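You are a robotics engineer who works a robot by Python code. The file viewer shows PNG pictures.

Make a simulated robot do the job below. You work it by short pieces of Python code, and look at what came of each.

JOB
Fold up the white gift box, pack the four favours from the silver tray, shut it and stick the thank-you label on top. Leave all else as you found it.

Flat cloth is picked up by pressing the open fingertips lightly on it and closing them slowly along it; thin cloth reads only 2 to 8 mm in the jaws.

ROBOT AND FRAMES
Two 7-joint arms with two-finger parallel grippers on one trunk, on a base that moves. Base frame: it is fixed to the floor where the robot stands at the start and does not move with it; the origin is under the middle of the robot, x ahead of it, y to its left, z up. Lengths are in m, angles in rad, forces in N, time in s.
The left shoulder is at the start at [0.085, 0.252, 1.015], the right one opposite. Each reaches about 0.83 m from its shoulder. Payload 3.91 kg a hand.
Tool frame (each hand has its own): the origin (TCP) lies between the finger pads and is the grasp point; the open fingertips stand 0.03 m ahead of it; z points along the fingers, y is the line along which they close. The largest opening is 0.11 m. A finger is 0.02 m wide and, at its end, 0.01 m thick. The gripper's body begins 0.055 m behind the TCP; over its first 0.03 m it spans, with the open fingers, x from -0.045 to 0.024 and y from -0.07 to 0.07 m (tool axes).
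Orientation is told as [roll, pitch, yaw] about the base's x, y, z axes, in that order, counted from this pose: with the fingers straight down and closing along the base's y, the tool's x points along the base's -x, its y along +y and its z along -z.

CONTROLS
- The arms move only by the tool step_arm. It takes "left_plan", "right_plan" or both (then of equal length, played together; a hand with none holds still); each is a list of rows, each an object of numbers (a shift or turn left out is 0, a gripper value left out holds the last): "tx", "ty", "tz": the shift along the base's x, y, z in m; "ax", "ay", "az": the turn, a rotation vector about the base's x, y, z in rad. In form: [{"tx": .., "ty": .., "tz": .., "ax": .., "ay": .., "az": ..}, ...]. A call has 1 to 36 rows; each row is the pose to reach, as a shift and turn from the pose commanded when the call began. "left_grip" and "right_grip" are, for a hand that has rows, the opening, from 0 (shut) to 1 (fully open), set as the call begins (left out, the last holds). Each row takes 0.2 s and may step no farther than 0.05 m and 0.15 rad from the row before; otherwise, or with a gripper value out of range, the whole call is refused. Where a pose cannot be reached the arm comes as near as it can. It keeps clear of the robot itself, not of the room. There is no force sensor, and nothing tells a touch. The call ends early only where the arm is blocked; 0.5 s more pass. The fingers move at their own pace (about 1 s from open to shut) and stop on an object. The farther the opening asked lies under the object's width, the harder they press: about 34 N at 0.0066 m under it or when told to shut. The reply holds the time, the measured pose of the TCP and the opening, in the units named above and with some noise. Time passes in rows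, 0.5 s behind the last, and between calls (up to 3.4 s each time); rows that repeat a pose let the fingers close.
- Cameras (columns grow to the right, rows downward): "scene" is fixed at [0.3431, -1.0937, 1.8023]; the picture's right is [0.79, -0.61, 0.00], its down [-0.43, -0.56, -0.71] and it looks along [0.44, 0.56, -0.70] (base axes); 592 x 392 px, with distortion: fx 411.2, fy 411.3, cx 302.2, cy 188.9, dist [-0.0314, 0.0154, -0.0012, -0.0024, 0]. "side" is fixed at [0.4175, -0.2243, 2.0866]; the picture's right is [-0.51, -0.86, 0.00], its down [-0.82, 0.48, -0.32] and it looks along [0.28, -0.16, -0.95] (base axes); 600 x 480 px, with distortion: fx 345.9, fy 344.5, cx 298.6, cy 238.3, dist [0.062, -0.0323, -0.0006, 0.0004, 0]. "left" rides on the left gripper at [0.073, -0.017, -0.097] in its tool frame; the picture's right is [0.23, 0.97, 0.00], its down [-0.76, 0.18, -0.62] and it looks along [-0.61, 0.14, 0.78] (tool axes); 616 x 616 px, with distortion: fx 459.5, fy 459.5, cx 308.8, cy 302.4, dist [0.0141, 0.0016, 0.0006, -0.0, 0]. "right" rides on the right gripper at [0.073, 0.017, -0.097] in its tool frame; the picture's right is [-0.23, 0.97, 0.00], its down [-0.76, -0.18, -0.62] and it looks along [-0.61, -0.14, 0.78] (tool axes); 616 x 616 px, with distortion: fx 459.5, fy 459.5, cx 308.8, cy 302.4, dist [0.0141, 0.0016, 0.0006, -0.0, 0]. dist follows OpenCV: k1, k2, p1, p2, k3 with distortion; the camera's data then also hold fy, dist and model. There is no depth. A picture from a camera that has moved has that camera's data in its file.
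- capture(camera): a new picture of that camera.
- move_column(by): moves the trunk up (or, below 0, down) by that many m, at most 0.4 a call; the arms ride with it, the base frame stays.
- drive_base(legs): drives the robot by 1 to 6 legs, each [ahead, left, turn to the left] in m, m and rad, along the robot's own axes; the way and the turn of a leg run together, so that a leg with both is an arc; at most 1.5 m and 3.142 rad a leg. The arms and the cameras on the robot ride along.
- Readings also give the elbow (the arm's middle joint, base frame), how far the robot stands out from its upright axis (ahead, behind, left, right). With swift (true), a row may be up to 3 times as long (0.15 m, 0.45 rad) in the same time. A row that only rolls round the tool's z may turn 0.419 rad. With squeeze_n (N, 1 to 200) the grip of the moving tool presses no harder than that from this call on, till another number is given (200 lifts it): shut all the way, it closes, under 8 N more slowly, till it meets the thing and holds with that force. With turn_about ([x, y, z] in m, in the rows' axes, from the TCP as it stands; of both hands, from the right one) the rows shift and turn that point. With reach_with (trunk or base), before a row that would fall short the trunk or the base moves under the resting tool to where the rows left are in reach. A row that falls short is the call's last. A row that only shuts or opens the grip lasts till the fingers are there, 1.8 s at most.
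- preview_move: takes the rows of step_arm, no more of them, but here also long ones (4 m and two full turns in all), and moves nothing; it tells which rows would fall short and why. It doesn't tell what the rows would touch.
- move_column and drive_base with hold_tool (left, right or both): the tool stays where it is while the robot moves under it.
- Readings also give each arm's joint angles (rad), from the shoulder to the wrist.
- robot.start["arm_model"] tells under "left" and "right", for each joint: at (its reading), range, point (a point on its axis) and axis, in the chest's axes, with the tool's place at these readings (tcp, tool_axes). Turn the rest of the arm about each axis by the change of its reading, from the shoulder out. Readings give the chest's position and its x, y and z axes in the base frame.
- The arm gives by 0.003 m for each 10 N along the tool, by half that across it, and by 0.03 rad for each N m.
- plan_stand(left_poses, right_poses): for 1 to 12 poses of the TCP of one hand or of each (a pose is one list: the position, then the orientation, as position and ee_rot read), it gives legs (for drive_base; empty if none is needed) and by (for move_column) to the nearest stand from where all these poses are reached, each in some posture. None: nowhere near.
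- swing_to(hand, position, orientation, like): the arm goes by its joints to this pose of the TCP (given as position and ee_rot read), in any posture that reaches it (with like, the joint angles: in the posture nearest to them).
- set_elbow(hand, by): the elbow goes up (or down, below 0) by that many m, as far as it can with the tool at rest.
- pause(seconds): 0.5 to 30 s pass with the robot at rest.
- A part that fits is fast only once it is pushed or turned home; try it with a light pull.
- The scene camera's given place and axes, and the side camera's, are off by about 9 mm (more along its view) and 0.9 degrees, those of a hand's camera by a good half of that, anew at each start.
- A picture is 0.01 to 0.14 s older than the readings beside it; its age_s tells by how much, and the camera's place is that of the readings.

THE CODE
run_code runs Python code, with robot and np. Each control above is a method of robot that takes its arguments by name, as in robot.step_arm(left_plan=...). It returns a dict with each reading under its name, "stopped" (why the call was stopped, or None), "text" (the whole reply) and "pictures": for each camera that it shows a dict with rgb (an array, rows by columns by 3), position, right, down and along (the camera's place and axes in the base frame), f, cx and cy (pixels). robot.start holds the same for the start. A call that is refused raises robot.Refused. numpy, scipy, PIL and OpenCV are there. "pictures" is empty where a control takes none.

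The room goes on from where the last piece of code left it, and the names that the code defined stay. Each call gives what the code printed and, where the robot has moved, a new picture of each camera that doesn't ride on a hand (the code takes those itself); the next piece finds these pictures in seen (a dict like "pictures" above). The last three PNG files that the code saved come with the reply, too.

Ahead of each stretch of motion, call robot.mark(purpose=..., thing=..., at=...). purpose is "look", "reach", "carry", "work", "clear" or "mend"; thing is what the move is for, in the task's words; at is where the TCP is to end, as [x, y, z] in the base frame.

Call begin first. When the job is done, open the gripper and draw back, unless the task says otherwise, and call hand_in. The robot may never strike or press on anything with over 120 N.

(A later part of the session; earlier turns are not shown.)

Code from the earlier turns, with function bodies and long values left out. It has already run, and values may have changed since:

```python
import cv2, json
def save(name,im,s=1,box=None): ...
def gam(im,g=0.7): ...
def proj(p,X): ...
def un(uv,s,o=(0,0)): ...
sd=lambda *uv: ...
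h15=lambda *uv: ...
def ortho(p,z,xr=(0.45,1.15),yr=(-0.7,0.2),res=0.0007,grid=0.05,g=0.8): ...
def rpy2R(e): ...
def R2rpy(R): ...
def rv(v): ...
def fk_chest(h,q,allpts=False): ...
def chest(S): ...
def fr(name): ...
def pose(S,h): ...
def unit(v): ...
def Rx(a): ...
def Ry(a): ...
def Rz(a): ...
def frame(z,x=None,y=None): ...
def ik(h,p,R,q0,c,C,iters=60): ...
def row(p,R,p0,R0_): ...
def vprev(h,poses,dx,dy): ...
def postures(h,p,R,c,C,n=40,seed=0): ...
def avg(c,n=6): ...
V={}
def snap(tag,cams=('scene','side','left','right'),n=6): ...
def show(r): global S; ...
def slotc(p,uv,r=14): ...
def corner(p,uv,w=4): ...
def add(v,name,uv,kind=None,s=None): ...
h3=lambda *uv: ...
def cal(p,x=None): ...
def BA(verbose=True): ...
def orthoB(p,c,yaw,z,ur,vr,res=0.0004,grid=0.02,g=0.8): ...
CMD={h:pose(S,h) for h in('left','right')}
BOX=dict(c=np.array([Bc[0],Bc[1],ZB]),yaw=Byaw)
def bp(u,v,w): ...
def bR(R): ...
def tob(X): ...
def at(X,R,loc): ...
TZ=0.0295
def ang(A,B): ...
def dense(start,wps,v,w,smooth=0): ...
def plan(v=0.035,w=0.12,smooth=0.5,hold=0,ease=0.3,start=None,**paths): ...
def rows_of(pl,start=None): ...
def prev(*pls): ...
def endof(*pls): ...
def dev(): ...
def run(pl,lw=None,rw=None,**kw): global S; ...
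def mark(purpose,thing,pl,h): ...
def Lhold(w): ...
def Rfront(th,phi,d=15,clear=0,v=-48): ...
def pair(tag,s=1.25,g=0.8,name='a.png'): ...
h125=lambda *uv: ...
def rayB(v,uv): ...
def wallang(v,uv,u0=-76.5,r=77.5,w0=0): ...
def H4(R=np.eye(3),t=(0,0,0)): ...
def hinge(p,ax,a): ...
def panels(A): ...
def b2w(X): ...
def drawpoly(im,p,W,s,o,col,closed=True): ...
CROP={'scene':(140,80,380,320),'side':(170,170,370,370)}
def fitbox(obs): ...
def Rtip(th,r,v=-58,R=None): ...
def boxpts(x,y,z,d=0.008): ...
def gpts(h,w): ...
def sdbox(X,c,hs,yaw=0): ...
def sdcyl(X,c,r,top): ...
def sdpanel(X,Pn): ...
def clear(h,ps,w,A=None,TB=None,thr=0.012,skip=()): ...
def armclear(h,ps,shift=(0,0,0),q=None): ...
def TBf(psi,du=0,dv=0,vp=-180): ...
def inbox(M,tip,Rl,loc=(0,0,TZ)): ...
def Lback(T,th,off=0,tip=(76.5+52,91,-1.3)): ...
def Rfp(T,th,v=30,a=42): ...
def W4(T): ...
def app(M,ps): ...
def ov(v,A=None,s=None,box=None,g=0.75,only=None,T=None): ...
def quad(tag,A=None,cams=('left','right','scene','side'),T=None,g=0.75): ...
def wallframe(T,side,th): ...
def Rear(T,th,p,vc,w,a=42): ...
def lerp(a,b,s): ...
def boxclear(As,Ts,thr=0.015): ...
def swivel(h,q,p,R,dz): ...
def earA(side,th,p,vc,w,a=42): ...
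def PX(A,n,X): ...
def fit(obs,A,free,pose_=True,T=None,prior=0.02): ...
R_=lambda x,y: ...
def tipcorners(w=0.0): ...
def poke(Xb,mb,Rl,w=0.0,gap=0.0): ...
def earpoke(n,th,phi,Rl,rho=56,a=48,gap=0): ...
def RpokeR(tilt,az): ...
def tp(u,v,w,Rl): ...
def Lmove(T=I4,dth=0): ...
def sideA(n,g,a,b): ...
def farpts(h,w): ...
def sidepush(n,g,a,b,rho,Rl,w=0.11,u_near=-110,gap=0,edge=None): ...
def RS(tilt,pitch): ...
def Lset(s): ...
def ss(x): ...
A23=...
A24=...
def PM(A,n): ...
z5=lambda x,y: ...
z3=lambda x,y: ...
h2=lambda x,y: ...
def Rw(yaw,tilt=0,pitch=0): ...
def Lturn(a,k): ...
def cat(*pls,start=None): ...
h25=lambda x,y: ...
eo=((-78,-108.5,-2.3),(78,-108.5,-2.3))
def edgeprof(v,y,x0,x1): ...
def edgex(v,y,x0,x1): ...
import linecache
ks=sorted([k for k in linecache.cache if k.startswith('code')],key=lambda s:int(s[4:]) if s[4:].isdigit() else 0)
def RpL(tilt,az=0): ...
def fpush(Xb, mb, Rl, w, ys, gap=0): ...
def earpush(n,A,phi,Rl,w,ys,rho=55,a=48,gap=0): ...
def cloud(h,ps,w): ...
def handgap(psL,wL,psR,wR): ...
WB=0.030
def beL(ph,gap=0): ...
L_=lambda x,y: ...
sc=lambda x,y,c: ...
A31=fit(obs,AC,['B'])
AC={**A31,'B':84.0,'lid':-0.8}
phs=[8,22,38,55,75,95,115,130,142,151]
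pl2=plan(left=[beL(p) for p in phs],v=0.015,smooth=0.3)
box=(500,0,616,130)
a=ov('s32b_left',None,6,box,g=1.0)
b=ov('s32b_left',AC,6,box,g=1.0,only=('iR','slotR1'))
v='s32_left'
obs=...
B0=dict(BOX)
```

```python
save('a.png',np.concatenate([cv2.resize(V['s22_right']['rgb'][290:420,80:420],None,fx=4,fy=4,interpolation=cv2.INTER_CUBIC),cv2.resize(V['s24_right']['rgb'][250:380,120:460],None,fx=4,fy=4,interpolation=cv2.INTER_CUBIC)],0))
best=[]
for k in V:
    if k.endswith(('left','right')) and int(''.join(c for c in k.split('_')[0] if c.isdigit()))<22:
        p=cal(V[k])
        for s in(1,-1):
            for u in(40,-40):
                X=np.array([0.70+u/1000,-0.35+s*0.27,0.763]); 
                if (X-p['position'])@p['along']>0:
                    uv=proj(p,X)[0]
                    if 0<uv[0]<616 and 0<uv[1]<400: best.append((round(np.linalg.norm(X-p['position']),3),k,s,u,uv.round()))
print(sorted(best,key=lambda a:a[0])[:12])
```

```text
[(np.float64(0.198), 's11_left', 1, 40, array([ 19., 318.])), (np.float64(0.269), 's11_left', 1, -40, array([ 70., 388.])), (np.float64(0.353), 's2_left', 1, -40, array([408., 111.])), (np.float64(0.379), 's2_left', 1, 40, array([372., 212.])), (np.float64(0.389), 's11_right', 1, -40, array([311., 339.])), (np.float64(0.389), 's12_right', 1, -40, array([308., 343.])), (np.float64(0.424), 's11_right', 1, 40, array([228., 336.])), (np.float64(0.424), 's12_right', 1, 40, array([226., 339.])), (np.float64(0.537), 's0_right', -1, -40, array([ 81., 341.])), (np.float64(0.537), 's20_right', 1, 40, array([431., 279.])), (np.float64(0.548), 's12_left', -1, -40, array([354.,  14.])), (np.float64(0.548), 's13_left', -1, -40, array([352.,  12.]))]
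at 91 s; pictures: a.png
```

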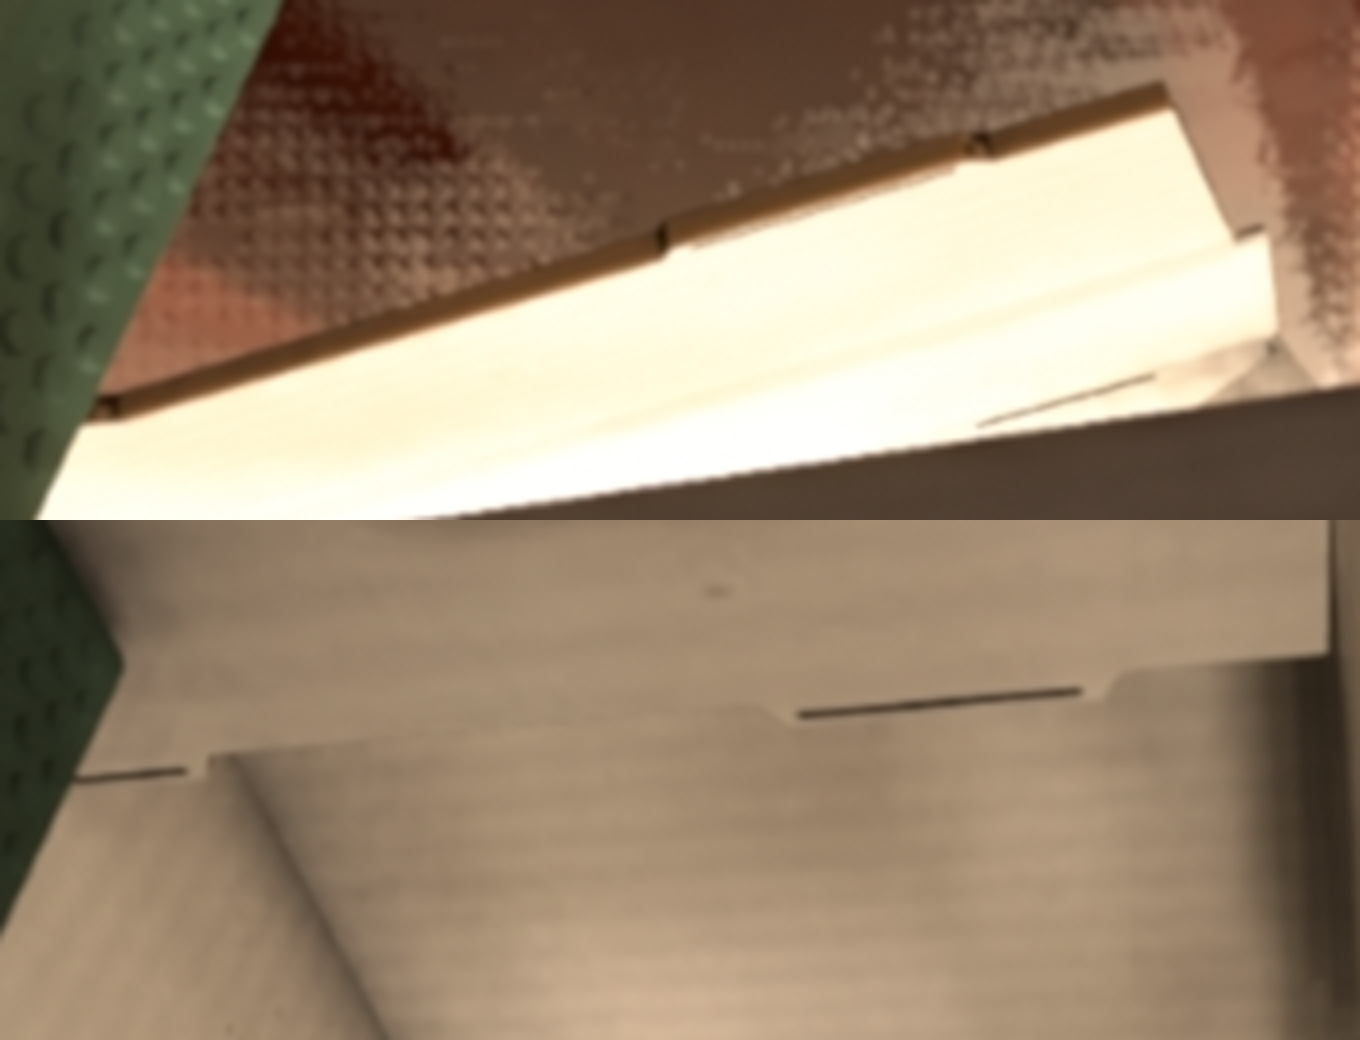

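```python
ims=[gam(V[k],0.7) for k in ['s10_right','s11_right','s12_right','s13_left','s14_left','s20_right']]
save('a.png',np.concatenate([np.concatenate(ims[:3],1),np.concatenate(ims[3:],1)],0),0.9)
def zoomhand(v,h,s=8,r=32):
    p=V[v]; q=cal(p); hp=V[v.split('_')[0]+'_'+h]; 
    uv=proj(q,np.array(hp['position'])+0.04*np.array(hp['along']))[0].round().astype(int); x0=int(np.clip(uv[0]-r,0,p['rgb'].shape[1]-2*r)); y0=int(np.clip(uv[1]-r,0,p['rgb'].shape[0]-2*r))
    return cv2.resize(gam(p,0.7)[y0:y0+2*r,x0:x0+2*r],None,fx=s,fy=s,interpolation=cv2.INTER_CUBIC)
save('b.png',np.concatenate([np.concatenate([zoomhand(v,h) for v,h in row],1) for row in ([('s31_scene','left'),('s31_side','left'),('s32_scene','left')],[('s0_scene','right'),('s22_scene','right'),('s20_side','right')])],0))
```

```text
at 91 s; pictures: a.png, b.png
```

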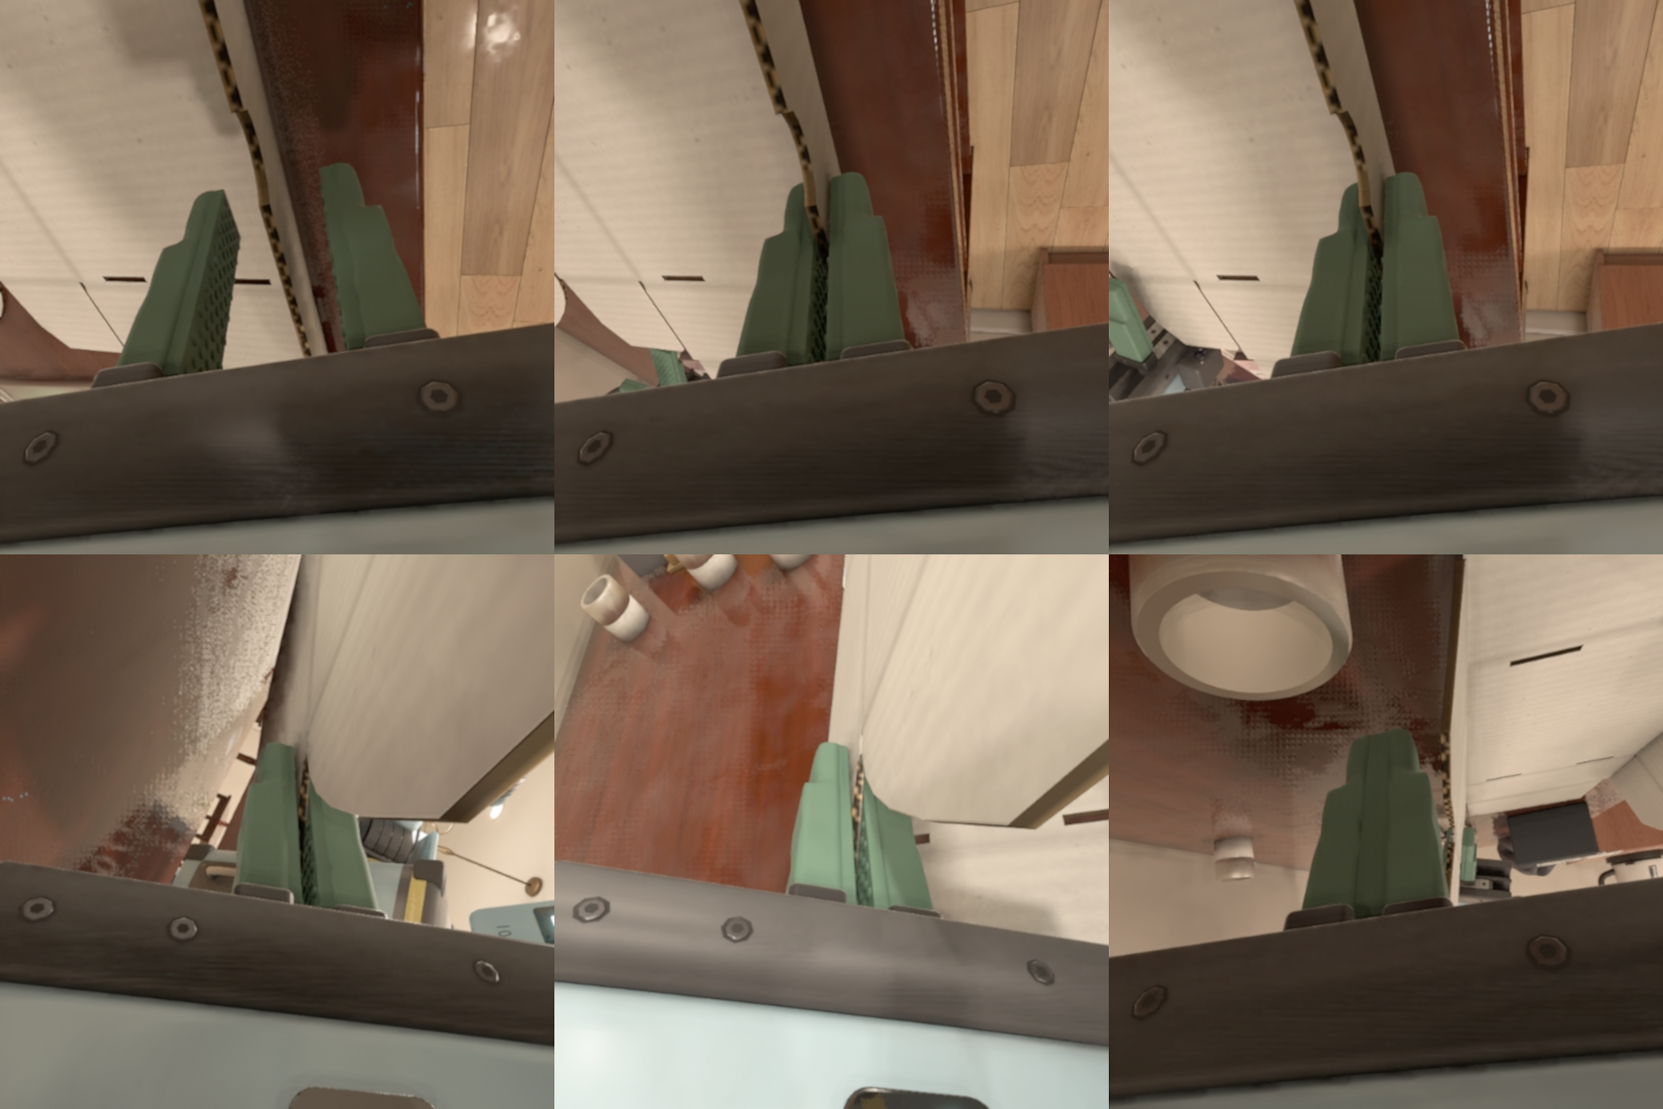

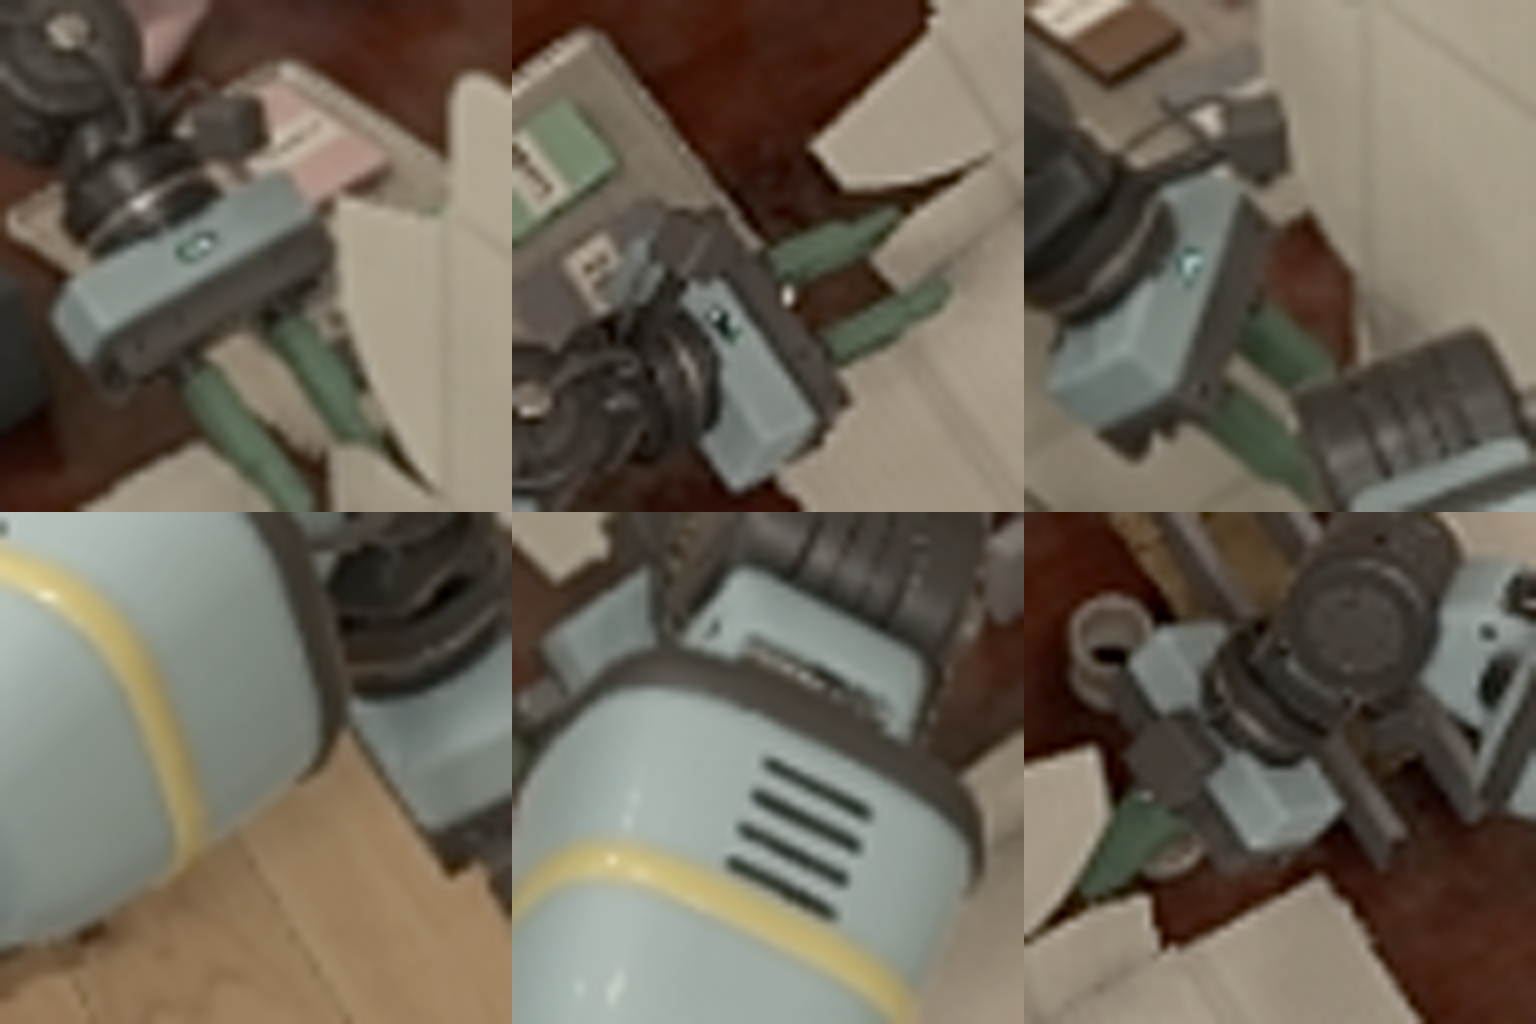

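```python
def beC(ph,gap=0): return earpush('eBL',AC,ph,RpL(np.interp(ph,[0,70,150],[54,41,38]),np.interp(ph,[0,40,100,150],[0,6,22,40])),0.0,(-1,1),rho=54,a=53,gap=gap)
def feC(ph,gap=0): return earpush('eFL',AC,ph,RpL(np.interp(ph,[0,70,150],[42,40,40]),np.interp(ph,[0,90,150],[0,0,-12])),0.0,(-1,1),rho=53,a=53,gap=gap)
way=[(*beC(p),0.02) for p in(132,110,88,72)]+[tp(-15,150,78,RpL(41,8)),tp(-62,166,92,RpL(42,0)),tp(-98,166,88,RpL(42,0)),(*feC(0,10),0.02)]
pl3=plan(left=way,v=0.028,smooth=0.35)
phs=[0,15,35,55,75,95,115,130,142,152]
pl4=plan(left=[feC(p) for p in phs],start=endof(pl3),v=0.017,smooth=0.3)
A3={**AC,'eBL':80}
clear('left',pl3['left'][4:],0.0,A3,thr=0.02)
clear('left',[feC(p) for p in phs],0.0,[{**A3,'eFL':p} for p in phs],thr=0.02)
handgap(pl4['left'],0,[CMD['right']],0.009)
armclear('left',pl3['left']+pl4['left'])
prev(pl3,pl4)
print([tob(p+R@[0,0,TZ]).round(0) for p,R in pl3['left']+pl4['left'][::3]])
```

```text
left close: f+-eBL 2@0, f--eFL 4@8, f--eBL 6@0, body-dL 17@0, f+-eFL 20@7
left close: f+-eFL 1@5, f--eFL 1@4, f--eBL 15@6, body-eBL 20@9
hand gap 98 ('f-', 'body', 9)
left arm: {} maxerr 0.0002
    0 [ 2.6   0.53 -2.16  2.07 -2.04  0.6   1.01] el [0.57 0.1  1.12] wr [ 0.65 -0.17  0.98]
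    4 [ 2.64  0.76 -2.27  2.01 -1.26  0.4  -0.19] el [0.53 0.16 1.11] wr [ 0.68 -0.07  0.98]
    8 [ 2.7   1.06 -2.16  2.28 -1.09  0.65 -0.55] el [0.46 0.23 1.09] wr [ 0.61 -0.03  1.02]
    13 [ 2.64  1.03 -2.25  2.34 -1.27  0.52 -0.46] el [0.47 0.22 1.08] wr [ 0.6  -0.04  0.97]
    17 [ 2.58  0.87 -2.17  2.14 -1.15  0.54 -0.53] el [0.51 0.19 1.09] wr [ 0.65 -0.07  0.98]
    22 [ 2.46  0.66 -2.03  1.99 -1.02  0.62 -0.71] el [0.56 0.13 1.08] wr [ 0.68 -0.13  0.98]
rows [13, 10] -> every row is in reach
[array([34., 61., 48.]), array([34., 74., 48.]), array([32., 89., 49.]), array([ 32., 106.,  49.]), array([ 35., 125.,  50.]), array([ 18., 138.,  60.]), array([-10., 148.,  75.]), array([-40., 159.,  86.]), array([-69., 166.,  91.]), array([-92., 166.,  87.]), array([-99., 163.,  74.]), array([-100.,  161.,   61.]), array([-100.,  158.,   48.]), array([-89., 159.,  48.]), array([-49., 145.,  47.]), array([-24.,  95.,  47.]), array([-44.,  63.,  46.])]
at 91 s; pictures: scene, side
```

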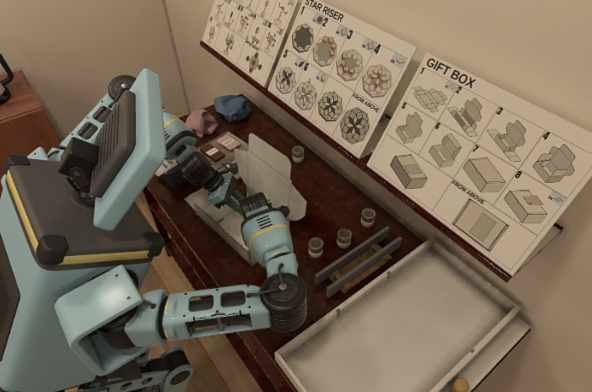

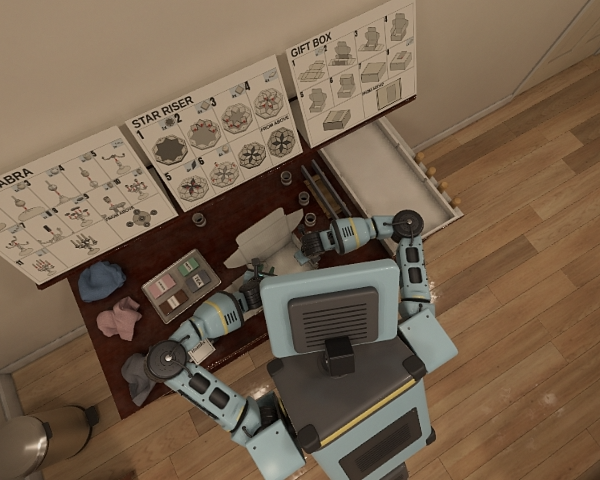

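```python
way=[(*beC(p),0.02) for p in(132,110,88,72)]+[tp(-15,150,80,RpL(41,8)),tp(-62,168,94,RpL(42,0)),tp(-107,168,90,RpL(42,0)),(*feC(0,14),0.02)]
pl3=plan(left=way,v=0.028,smooth=0.35)
clear('left',pl3['left'][4:],0.0,A3,thr=0.02)
mark('reach','front left ear of the gift box',pl3,'left')
run(pl3,lw=0.0)
snap('s33'); quad('s33',A3)
```

```text
left close: f+-eBL 0@0, f--eBL 2@0, f--eFL 8@9, body-dL 15@0
EXTRA ["left joints allow a turn about the tool's z of: [2.618, -3.491]"]
t 94.7 chest [ 0.2768 -0.3036  1.0244]
  left box [-106.1  178.6   69.6] dev mm [-1.9  0.2  0. ] rot [-0.004 -0.     0.004] w 0.0 q [ 2.49  1.11 -2.07  2.4  -1.41  0.61 -0.35] el [0.46 0.24 1.05]
  right box [ -18.3 -104.3   39.1] dev mm [-0.7  1.3  0.3] rot [-0.     0.002  0.003] w 0.0088 q [ 2.2   0.64 -1.65  1.94  1.46 -1.46 -1.94] el [ 0.58 -0.73  1.01]
at 95 s; pictures: scene, side, a.png, b.png
```

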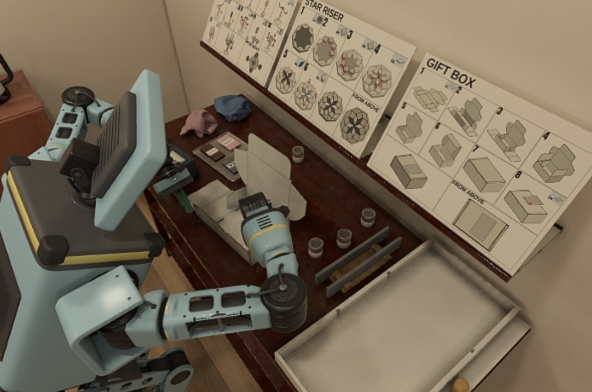

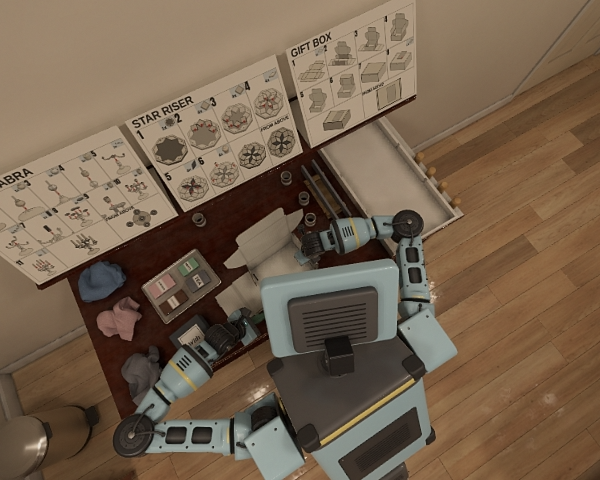

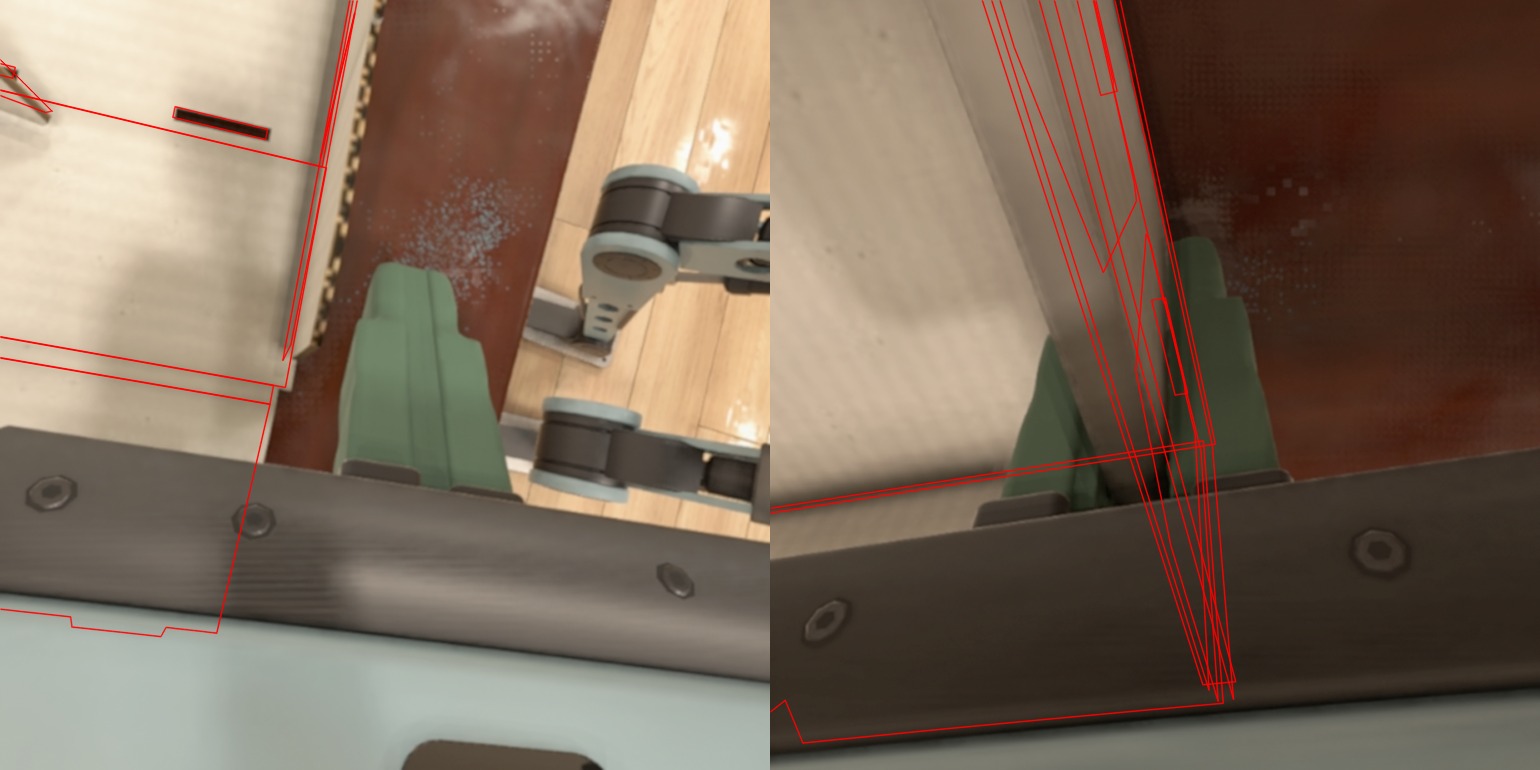

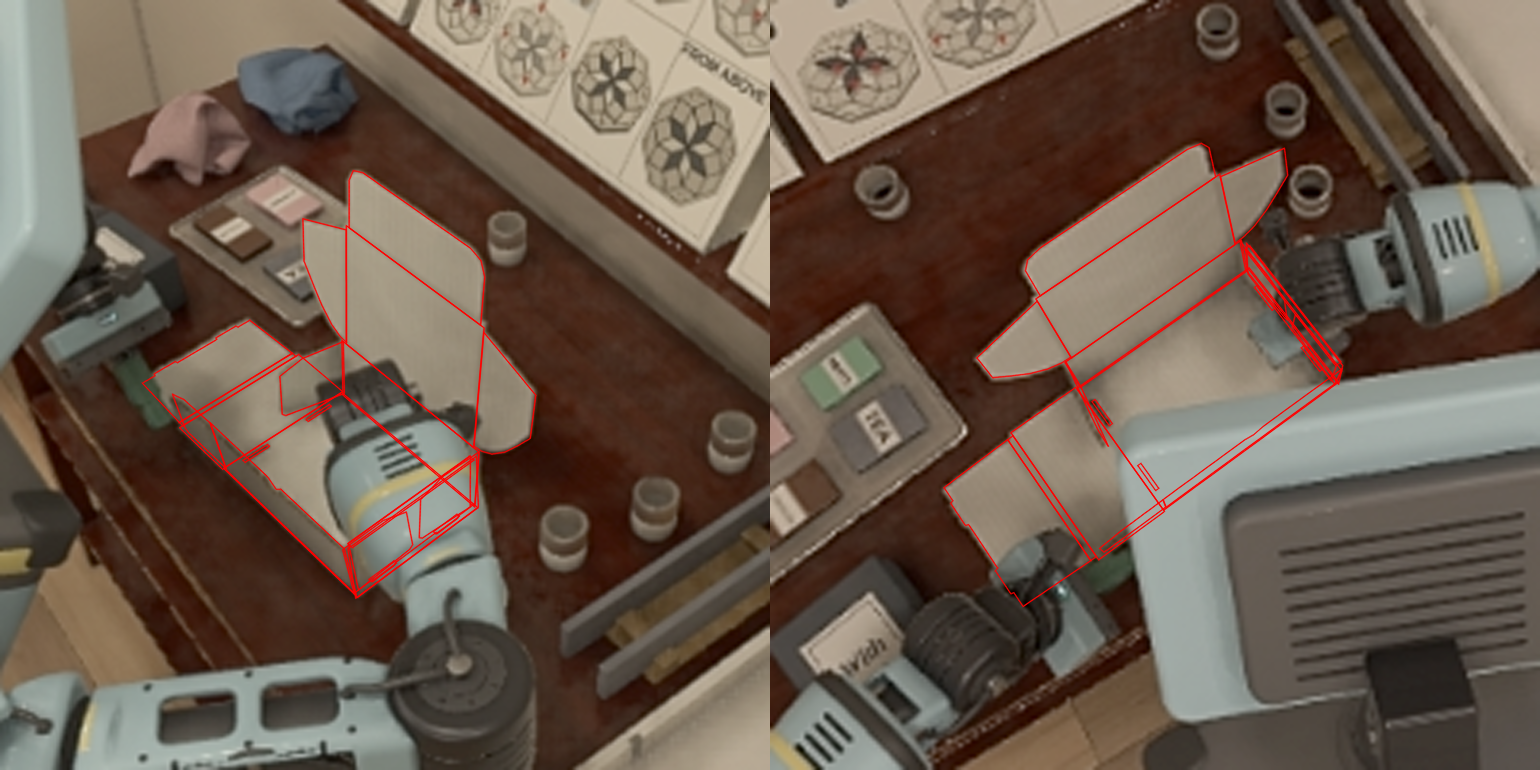

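```python
v='s33_left'
B0=dict(BOX)
A33=fit([(v,slotc(V[v],L_(222,123),50),'base',(-40.5,101.85,0)),(v,L_(352,150),'F',(-154,-105,-1.15),(-154,105,-1.15)),(v,L_(380,8),'F',(-154,-105,-1.15),(-154,105,-1.15)),(v,L_(46,119),'eBL',(137,178,-1.15))],{**AC,'eBL':79},['F','eBL'],prior=0.2); BOX.update(B0)
AC['F']=A33['F']
phs=[5,20,38,55,75,95,115,130,143,153]
pl4=plan(left=[feC(p) for p in phs],v=0.017,smooth=0.3)
mark('work','fold the front left ear of the gift box',pl4,'left')
run(pl4)
snap('s34'); quad('s34',{**AC,'eBL':78,'eFL':152})
```

```text
pose d [ 8.2 14.1 14.4] {'F': 99.3, 'B': 84.0, 'eFR': 90, 'eBR': 90, 'oR': 90, 'sR': 90, 'iR': 90, 'lid': -0.8, 'eBL': 72.6} res [ 16.9   4.7   9.2 -10.1 -12.9  -3.3]
EXTRA ["left joints allow a turn about the tool's z of: [2.443, -4.538]"]
t 97.4 chest [ 0.2758 -0.3029  1.0264]
  left box [-29.2  79.4  63.4] dev mm [ 0.2 -1.5  1.4] rot [ 0.002 -0.004 -0.003] w 0.0 q [ 2.34  0.68 -1.9   1.95 -1.12  0.71 -0.67] el [0.57 0.14 1.05]
  right box [ -18.6 -104.4   39. ] dev mm [-1.   1.2  0.2] rot [0.001 0.002 0.008] w 0.0088 q [ 2.19  0.64 -1.66  1.94  1.45 -1.46 -1.95] el [ 0.58 -0.73  1.01]
at 97 s; pictures: scene, side, a.png, b.png
```

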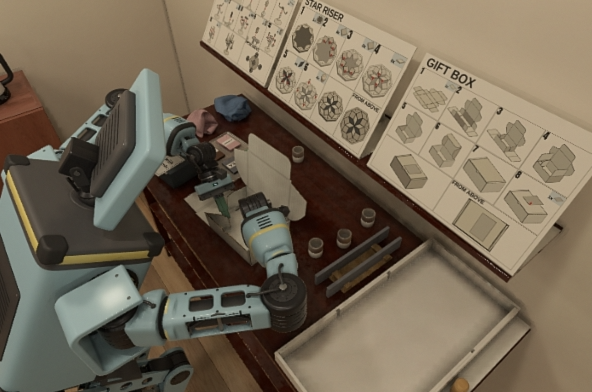

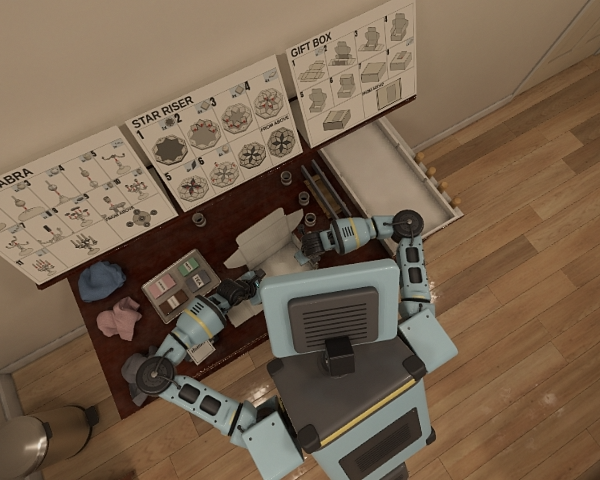

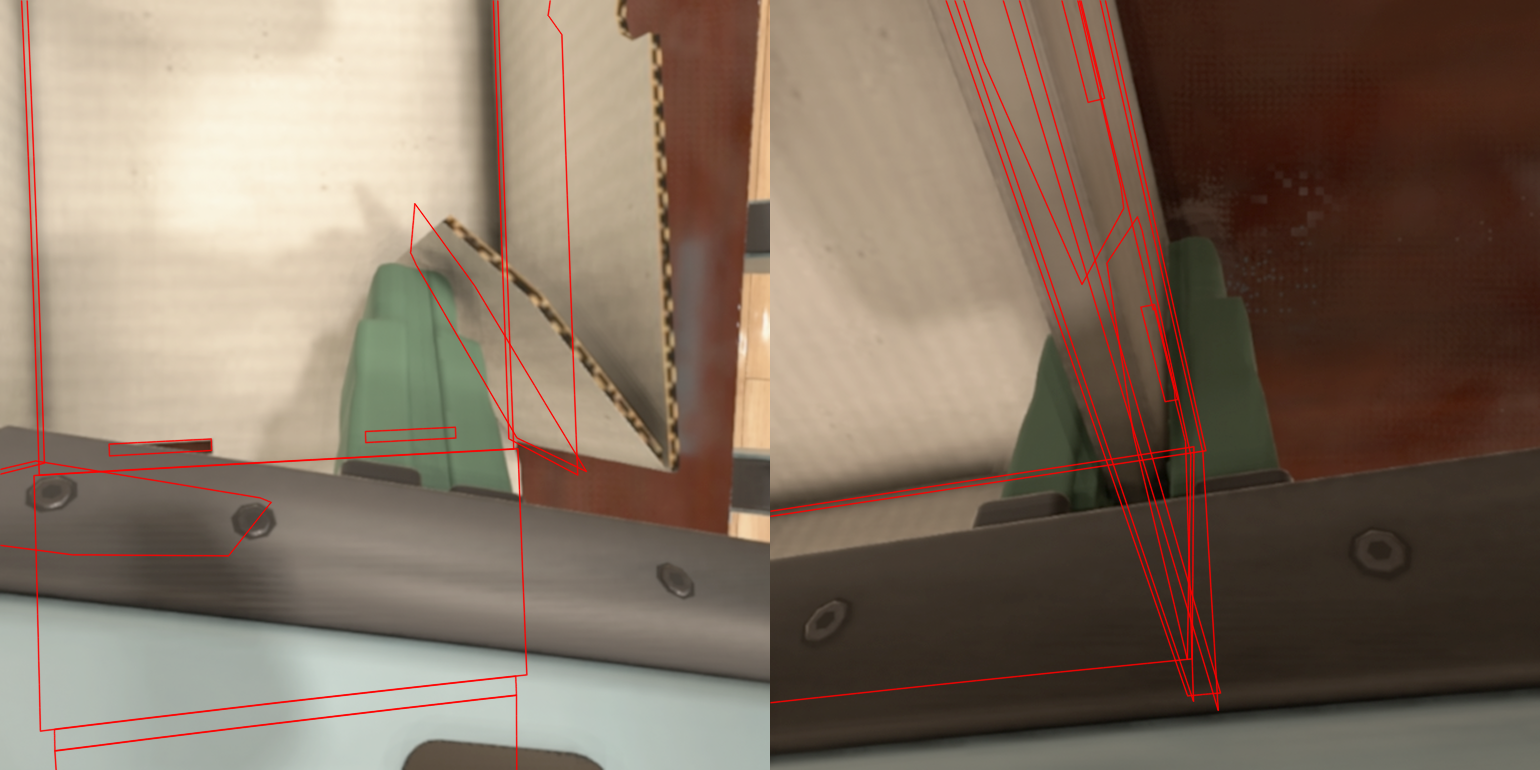

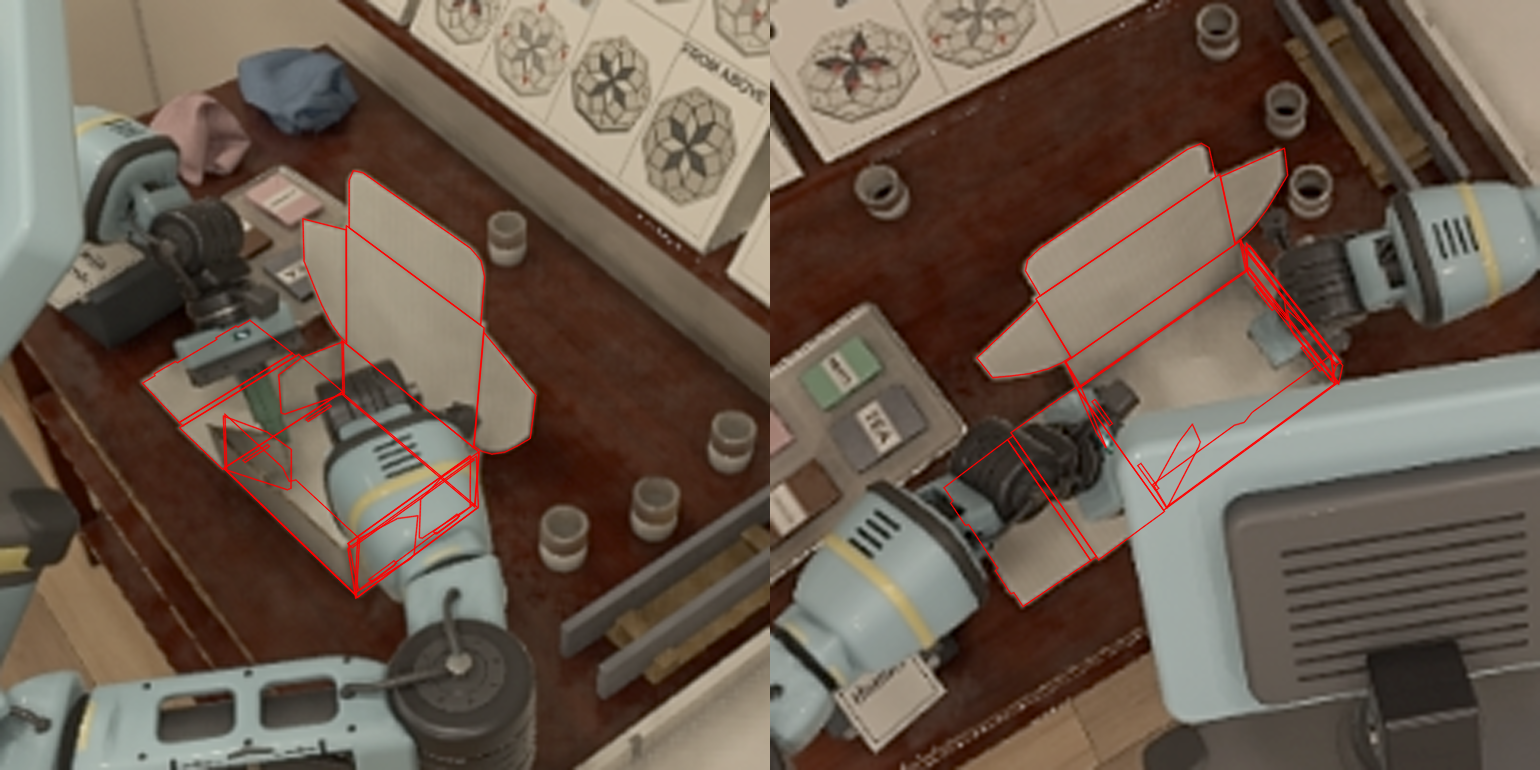

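```python
v='s34_left'; B0=dict(BOX)
A34=fit([(v,L_(212,445),'base',(25,101.85,0)),(v,L_(672,465),'F',(-153,105,-1.15)),(v,L_(656,36),'F',(-154,10.5,-1.15)),(v,L_(447,220),'eFL',(-137,178,-1.15)),(v,L_(535,295),'eFL',(-150,152,-1.15)),(v,L_(519,445),'oL',(-78,108.5,0),(-78,186.5,0))],{**AC,'F':84,'eBL':78,'eFL':142},['F','eFL'],prior=0.1); BOX.update(B0)
AC['F']=84.0
save('a.png',ov(v,A34))
print(tob(CMD['left'][0]),[tob(feC(p)[0]).round(1) for p in(140,147,153)])
```

```text
pose d [0.2 0.  0.4] {'F': 84.3, 'B': 84.0, 'eFR': 90, 'eBR': 90, 'oR': 90, 'sR': 90, 'iR': 90, 'lid': -0.8, 'eBL': 78, 'eFL': 142.9} res [ 0.2 -0.1 -0.3  0.4 -0.1 -0.6 -0.5 -0.5  0.9  0.9 -0.1]
[-29.2373  80.9298  62.0467] [array([-34.3,  88.4,  70.2]), array([-38.7,  84. ,  69.7]), array([-43.1,  80.9,  69.2])]
at 97 s; pictures: a.png
```

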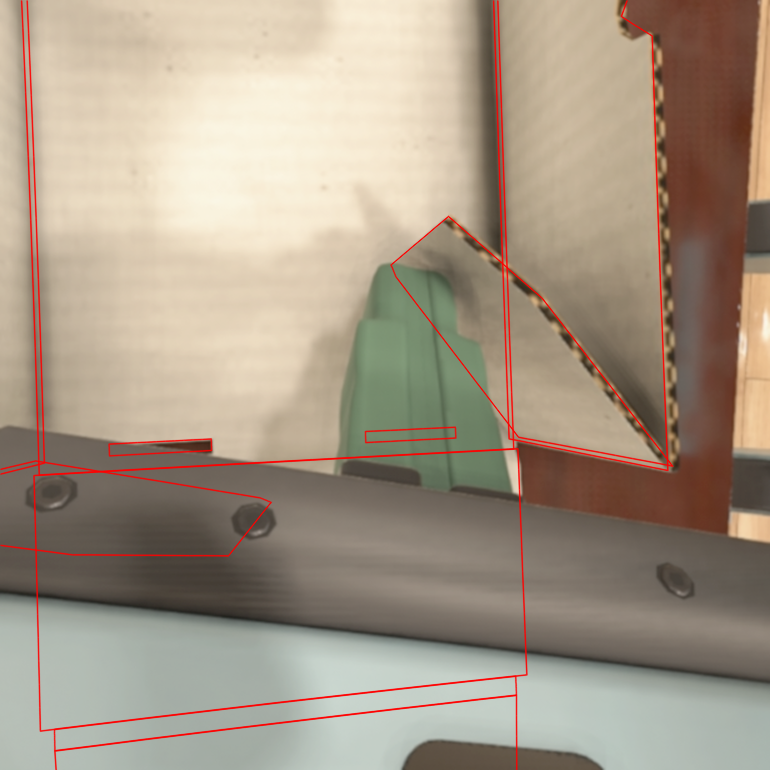

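```python
print(A23,A24)
RG=CMD['right']
def Ttilt(t): return H4(t=(0,0,0.05*t))@hinge((0,-109.65,-2.3),(1,0,0),t)
def Rtilt(t): return app(W4(Ttilt(t)),RG)
AC.update(F=84.3,B=84.0,eBL=78,eFL=79)
# finish crease: continue from the present contact
p0,R0c=CMD['left']; mF=lambda ph:-PM({**AC,'eFL':ph},'eFL')[:3,2]
dp=Rz(BOX['yaw'])@(-mF(148))*0.0115
pl5={'left':[(p0+dp*0.45,R0c),(p0+dp*0.85,R0c),(p0+dp,R0c)]}
print(tob(p0+dp))
def edgeK(T,g,a,b,t,d,gap=0,u=0):
    E=(T@PM(sideA('L',g,a,b),'iL')@[u,269,-2.3,1])[:3]; Rl=RpL(t,0)
    return at(bp(*E),bR(Rl),(0.0098+gap/1000,0,TZ-d/1000))
def faceK(T,g,a,b,Rl,rho,u=0,w=0.0,ys=(-1,1)):
    M=T@PM(sideA('L',g,a,b),'iL'); return fpush((M@[u,193+rho,-2.3,1])[:3],-M[:3,2],Rl,w,ys)
TAU=10
preI=edgeK(Ttilt(TAU),-4,-1,-1,40,-14,10); insI=edgeK(Ttilt(TAU),-4,-1,-1,40,25,8)
way=[(*feC(p),0.02) for p in(135,112,90,72)]+[tp(-25,175,72,RpL(40,0)),tp(-8,260,86,RpL(40,0)),(*preI,0.022)]
pl6=plan(left=way,v=0.028,smooth=0.4,start=endof(pl5)); n=len(pl6['left'])
taus=[TAU*ss((i-(n-8))/7) for i in range(n)]
pl6['right']=[Rtilt(t) for t in taus]
clear('left',pl6['left'][5:]+[insI],0.0,[{**AC,**sideA('L',-min(t,4),0,0)} for t in taus[5:]+[TAU]],[Ttilt(t) for t in taus[5:]+[TAU]],thr=0.025)
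armclear('left',pl6['left']+[insI]); armclear('right',pl6['right'])
prev(pl5,pl6)
print([tob(p+R@[0,0,TZ]).round(0) for p,R in pl6['left']+[insI]],np.round(taus,1))
```

```text
{'F': 69.6, 'B': 88.5, 'eFR': 84, 'eBR': 84, 'oR': 92.7, 'sR': -2.1, 'iR': 29.4} {'F': 85.7, 'B': 88.5, 'eFR': 90, 'eBR': 90, 'oR': 93.6, 'sR': 53, 'iR': 45.8}
[-38.9417  74.8358  61.0781]
left close: body-disp -15@8, body-label -0@8, f+-disp 9@7, f--disp 10@7, f--iL 11@8, f+-iL 11@8, f+-table 16@8, f--table 16@8
left arm: {} maxerr 0.0000
    0 [ 2.36  0.7  -1.91  1.99 -1.14  0.69 -0.62] el [0.56 0.14 1.05] wr [ 0.68 -0.13  0.97]
    2 [ 2.4   0.79 -1.95  2.03 -1.18  0.66 -0.54] el [0.54 0.16 1.06] wr [ 0.68 -0.1   0.98]
    5 [ 2.46  0.99 -1.98  2.13 -1.18  0.71 -0.55] el [0.49 0.21 1.06] wr [ 0.65 -0.04  0.99]
    7 [ 2.47  1.14 -1.94  2.08 -1.05  0.86 -0.75] el [0.45 0.24 1.05] wr [0.66 0.02 1.01]
    10 [ 2.45  1.26 -1.93  2.   -0.98  0.97 -0.95] el [0.42 0.26 1.04] wr [0.67 0.08 1.  ]
    13 [ 2.35  1.2  -1.98  1.97 -1.01  0.85 -1.01] el [0.44 0.25 1.03] wr [0.67 0.07 0.95]
right arm: {} maxerr 0.0002
    0 [ 2.19  0.64 -1.66  1.93  1.45 -1.46 -1.94] el [ 0.58 -0.73  1.01] wr [ 0.69 -0.44  0.99]
    2 [ 2.19  0.64 -1.66  1.93  1.45 -1.46 -1.94] el [ 0.58 -0.73  1.01] wr [ 0.69 -0.44  0.99]
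    4 [ 2.19  0.64 -1.66  1.93  1.45 -1.46 -1.94] el [ 0.58 -0.73  1.01] wr [ 0.69 -0.44  0.99]
    7 [ 2.18  0.66 -1.64  1.94  1.46 -1.43 -1.96] el [ 0.57 -0.73  1.01] wr [ 0.69 -0.45  0.99]
    9 [ 2.16  0.7  -1.62  1.95  1.48 -1.38 -1.99] el [ 0.57 -0.75  1.01] wr [ 0.69 -0.47  0.99]
    12 [ 2.14  0.74 -1.6   1.95  1.5  -1.33 -2.03] el [ 0.56 -0.76  1.  ] wr [ 0.69 -0.48  0.99]
rows [3, 13] -> every row is in reach
[array([-38.,  66.,  44.]), array([-32.,  78.,  48.]), array([-27.,  92.,  49.]), array([-29., 109.,  49.]), array([-36., 128.,  50.]), array([-31., 154.,  61.]), array([-24., 182.,  73.]), array([-18., 211.,  78.]), array([-12., 239.,  82.]), array([ -8., 260.,  82.]), array([ -5., 272.,  70.]), array([ -2., 281.,  59.]), array([  0., 289.,  48.]), array([ -0., 262.,  19.])] [ 0.   0.   0.   0.   0.   0.   0.6  2.   3.9  6.1  8.   9.4 10. ]
at 97 s; pictures: scene, side
```

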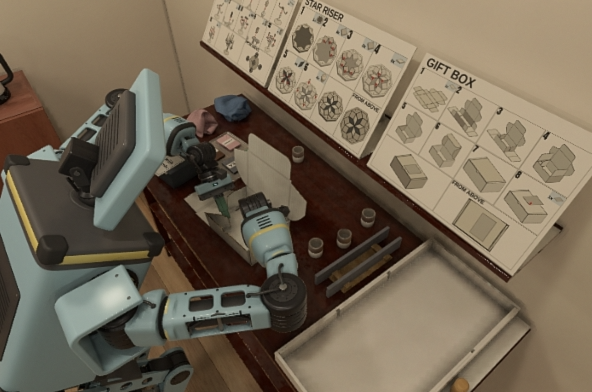

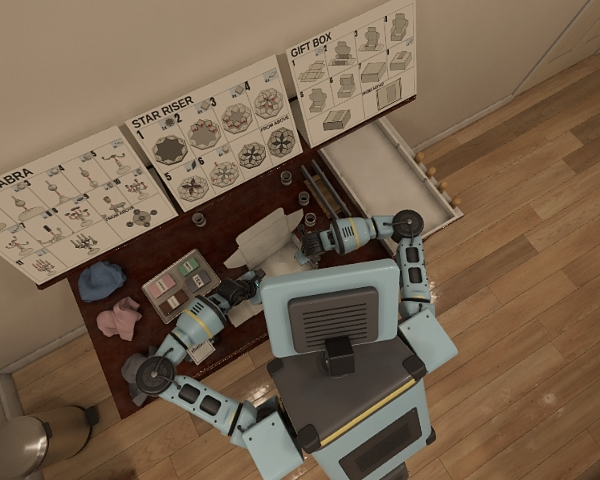

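```python
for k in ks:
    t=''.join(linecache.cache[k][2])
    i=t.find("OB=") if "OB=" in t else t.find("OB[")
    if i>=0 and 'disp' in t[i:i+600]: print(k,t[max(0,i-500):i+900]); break
save('a.png',np.concatenate([cv2.resize(gam(V['s32_side'],0.7)[290:390,150:250],None,fx=7,fy=7,interpolation=cv2.INTER_CUBIC),cv2.resize(gam(V['s31_scene'],0.7)[120:220,130:230],None,fx=7,fy=7,interpolation=cv2.INTER_CUBIC)],1))
print(tob([0.5766,0.0101,0.835]),tob([0.6887,0.0315,0.835]),tob([0.652,0.063,0.835]))
```

```text
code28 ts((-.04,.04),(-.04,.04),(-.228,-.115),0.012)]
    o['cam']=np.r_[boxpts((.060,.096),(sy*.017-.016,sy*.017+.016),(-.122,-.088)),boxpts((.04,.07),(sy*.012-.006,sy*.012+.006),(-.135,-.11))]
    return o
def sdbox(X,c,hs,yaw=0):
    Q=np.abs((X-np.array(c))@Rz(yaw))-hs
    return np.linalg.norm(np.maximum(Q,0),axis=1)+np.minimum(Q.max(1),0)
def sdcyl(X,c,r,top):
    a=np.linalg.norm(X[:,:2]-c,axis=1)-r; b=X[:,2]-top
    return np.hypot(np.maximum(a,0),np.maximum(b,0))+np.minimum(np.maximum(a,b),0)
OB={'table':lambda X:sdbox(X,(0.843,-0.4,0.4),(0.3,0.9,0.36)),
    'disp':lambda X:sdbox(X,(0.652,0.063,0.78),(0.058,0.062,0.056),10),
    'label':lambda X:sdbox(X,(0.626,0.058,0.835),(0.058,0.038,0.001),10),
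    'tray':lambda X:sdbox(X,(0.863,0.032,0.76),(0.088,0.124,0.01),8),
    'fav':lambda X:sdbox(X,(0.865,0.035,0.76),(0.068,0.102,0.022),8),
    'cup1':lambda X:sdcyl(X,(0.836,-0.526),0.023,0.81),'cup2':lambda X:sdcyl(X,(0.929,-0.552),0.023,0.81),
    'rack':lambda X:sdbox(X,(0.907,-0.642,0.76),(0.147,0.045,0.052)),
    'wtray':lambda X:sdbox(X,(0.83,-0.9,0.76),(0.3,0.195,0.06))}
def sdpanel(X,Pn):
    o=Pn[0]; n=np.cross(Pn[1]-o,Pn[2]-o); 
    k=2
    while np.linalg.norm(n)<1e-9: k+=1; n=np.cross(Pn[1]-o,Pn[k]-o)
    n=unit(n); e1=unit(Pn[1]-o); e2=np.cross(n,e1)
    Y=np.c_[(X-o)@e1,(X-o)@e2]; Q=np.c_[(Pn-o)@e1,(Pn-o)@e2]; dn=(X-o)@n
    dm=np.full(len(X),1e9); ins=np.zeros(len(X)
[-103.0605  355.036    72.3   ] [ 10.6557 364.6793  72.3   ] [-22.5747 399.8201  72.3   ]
at 97 s; pictures: a.png
```

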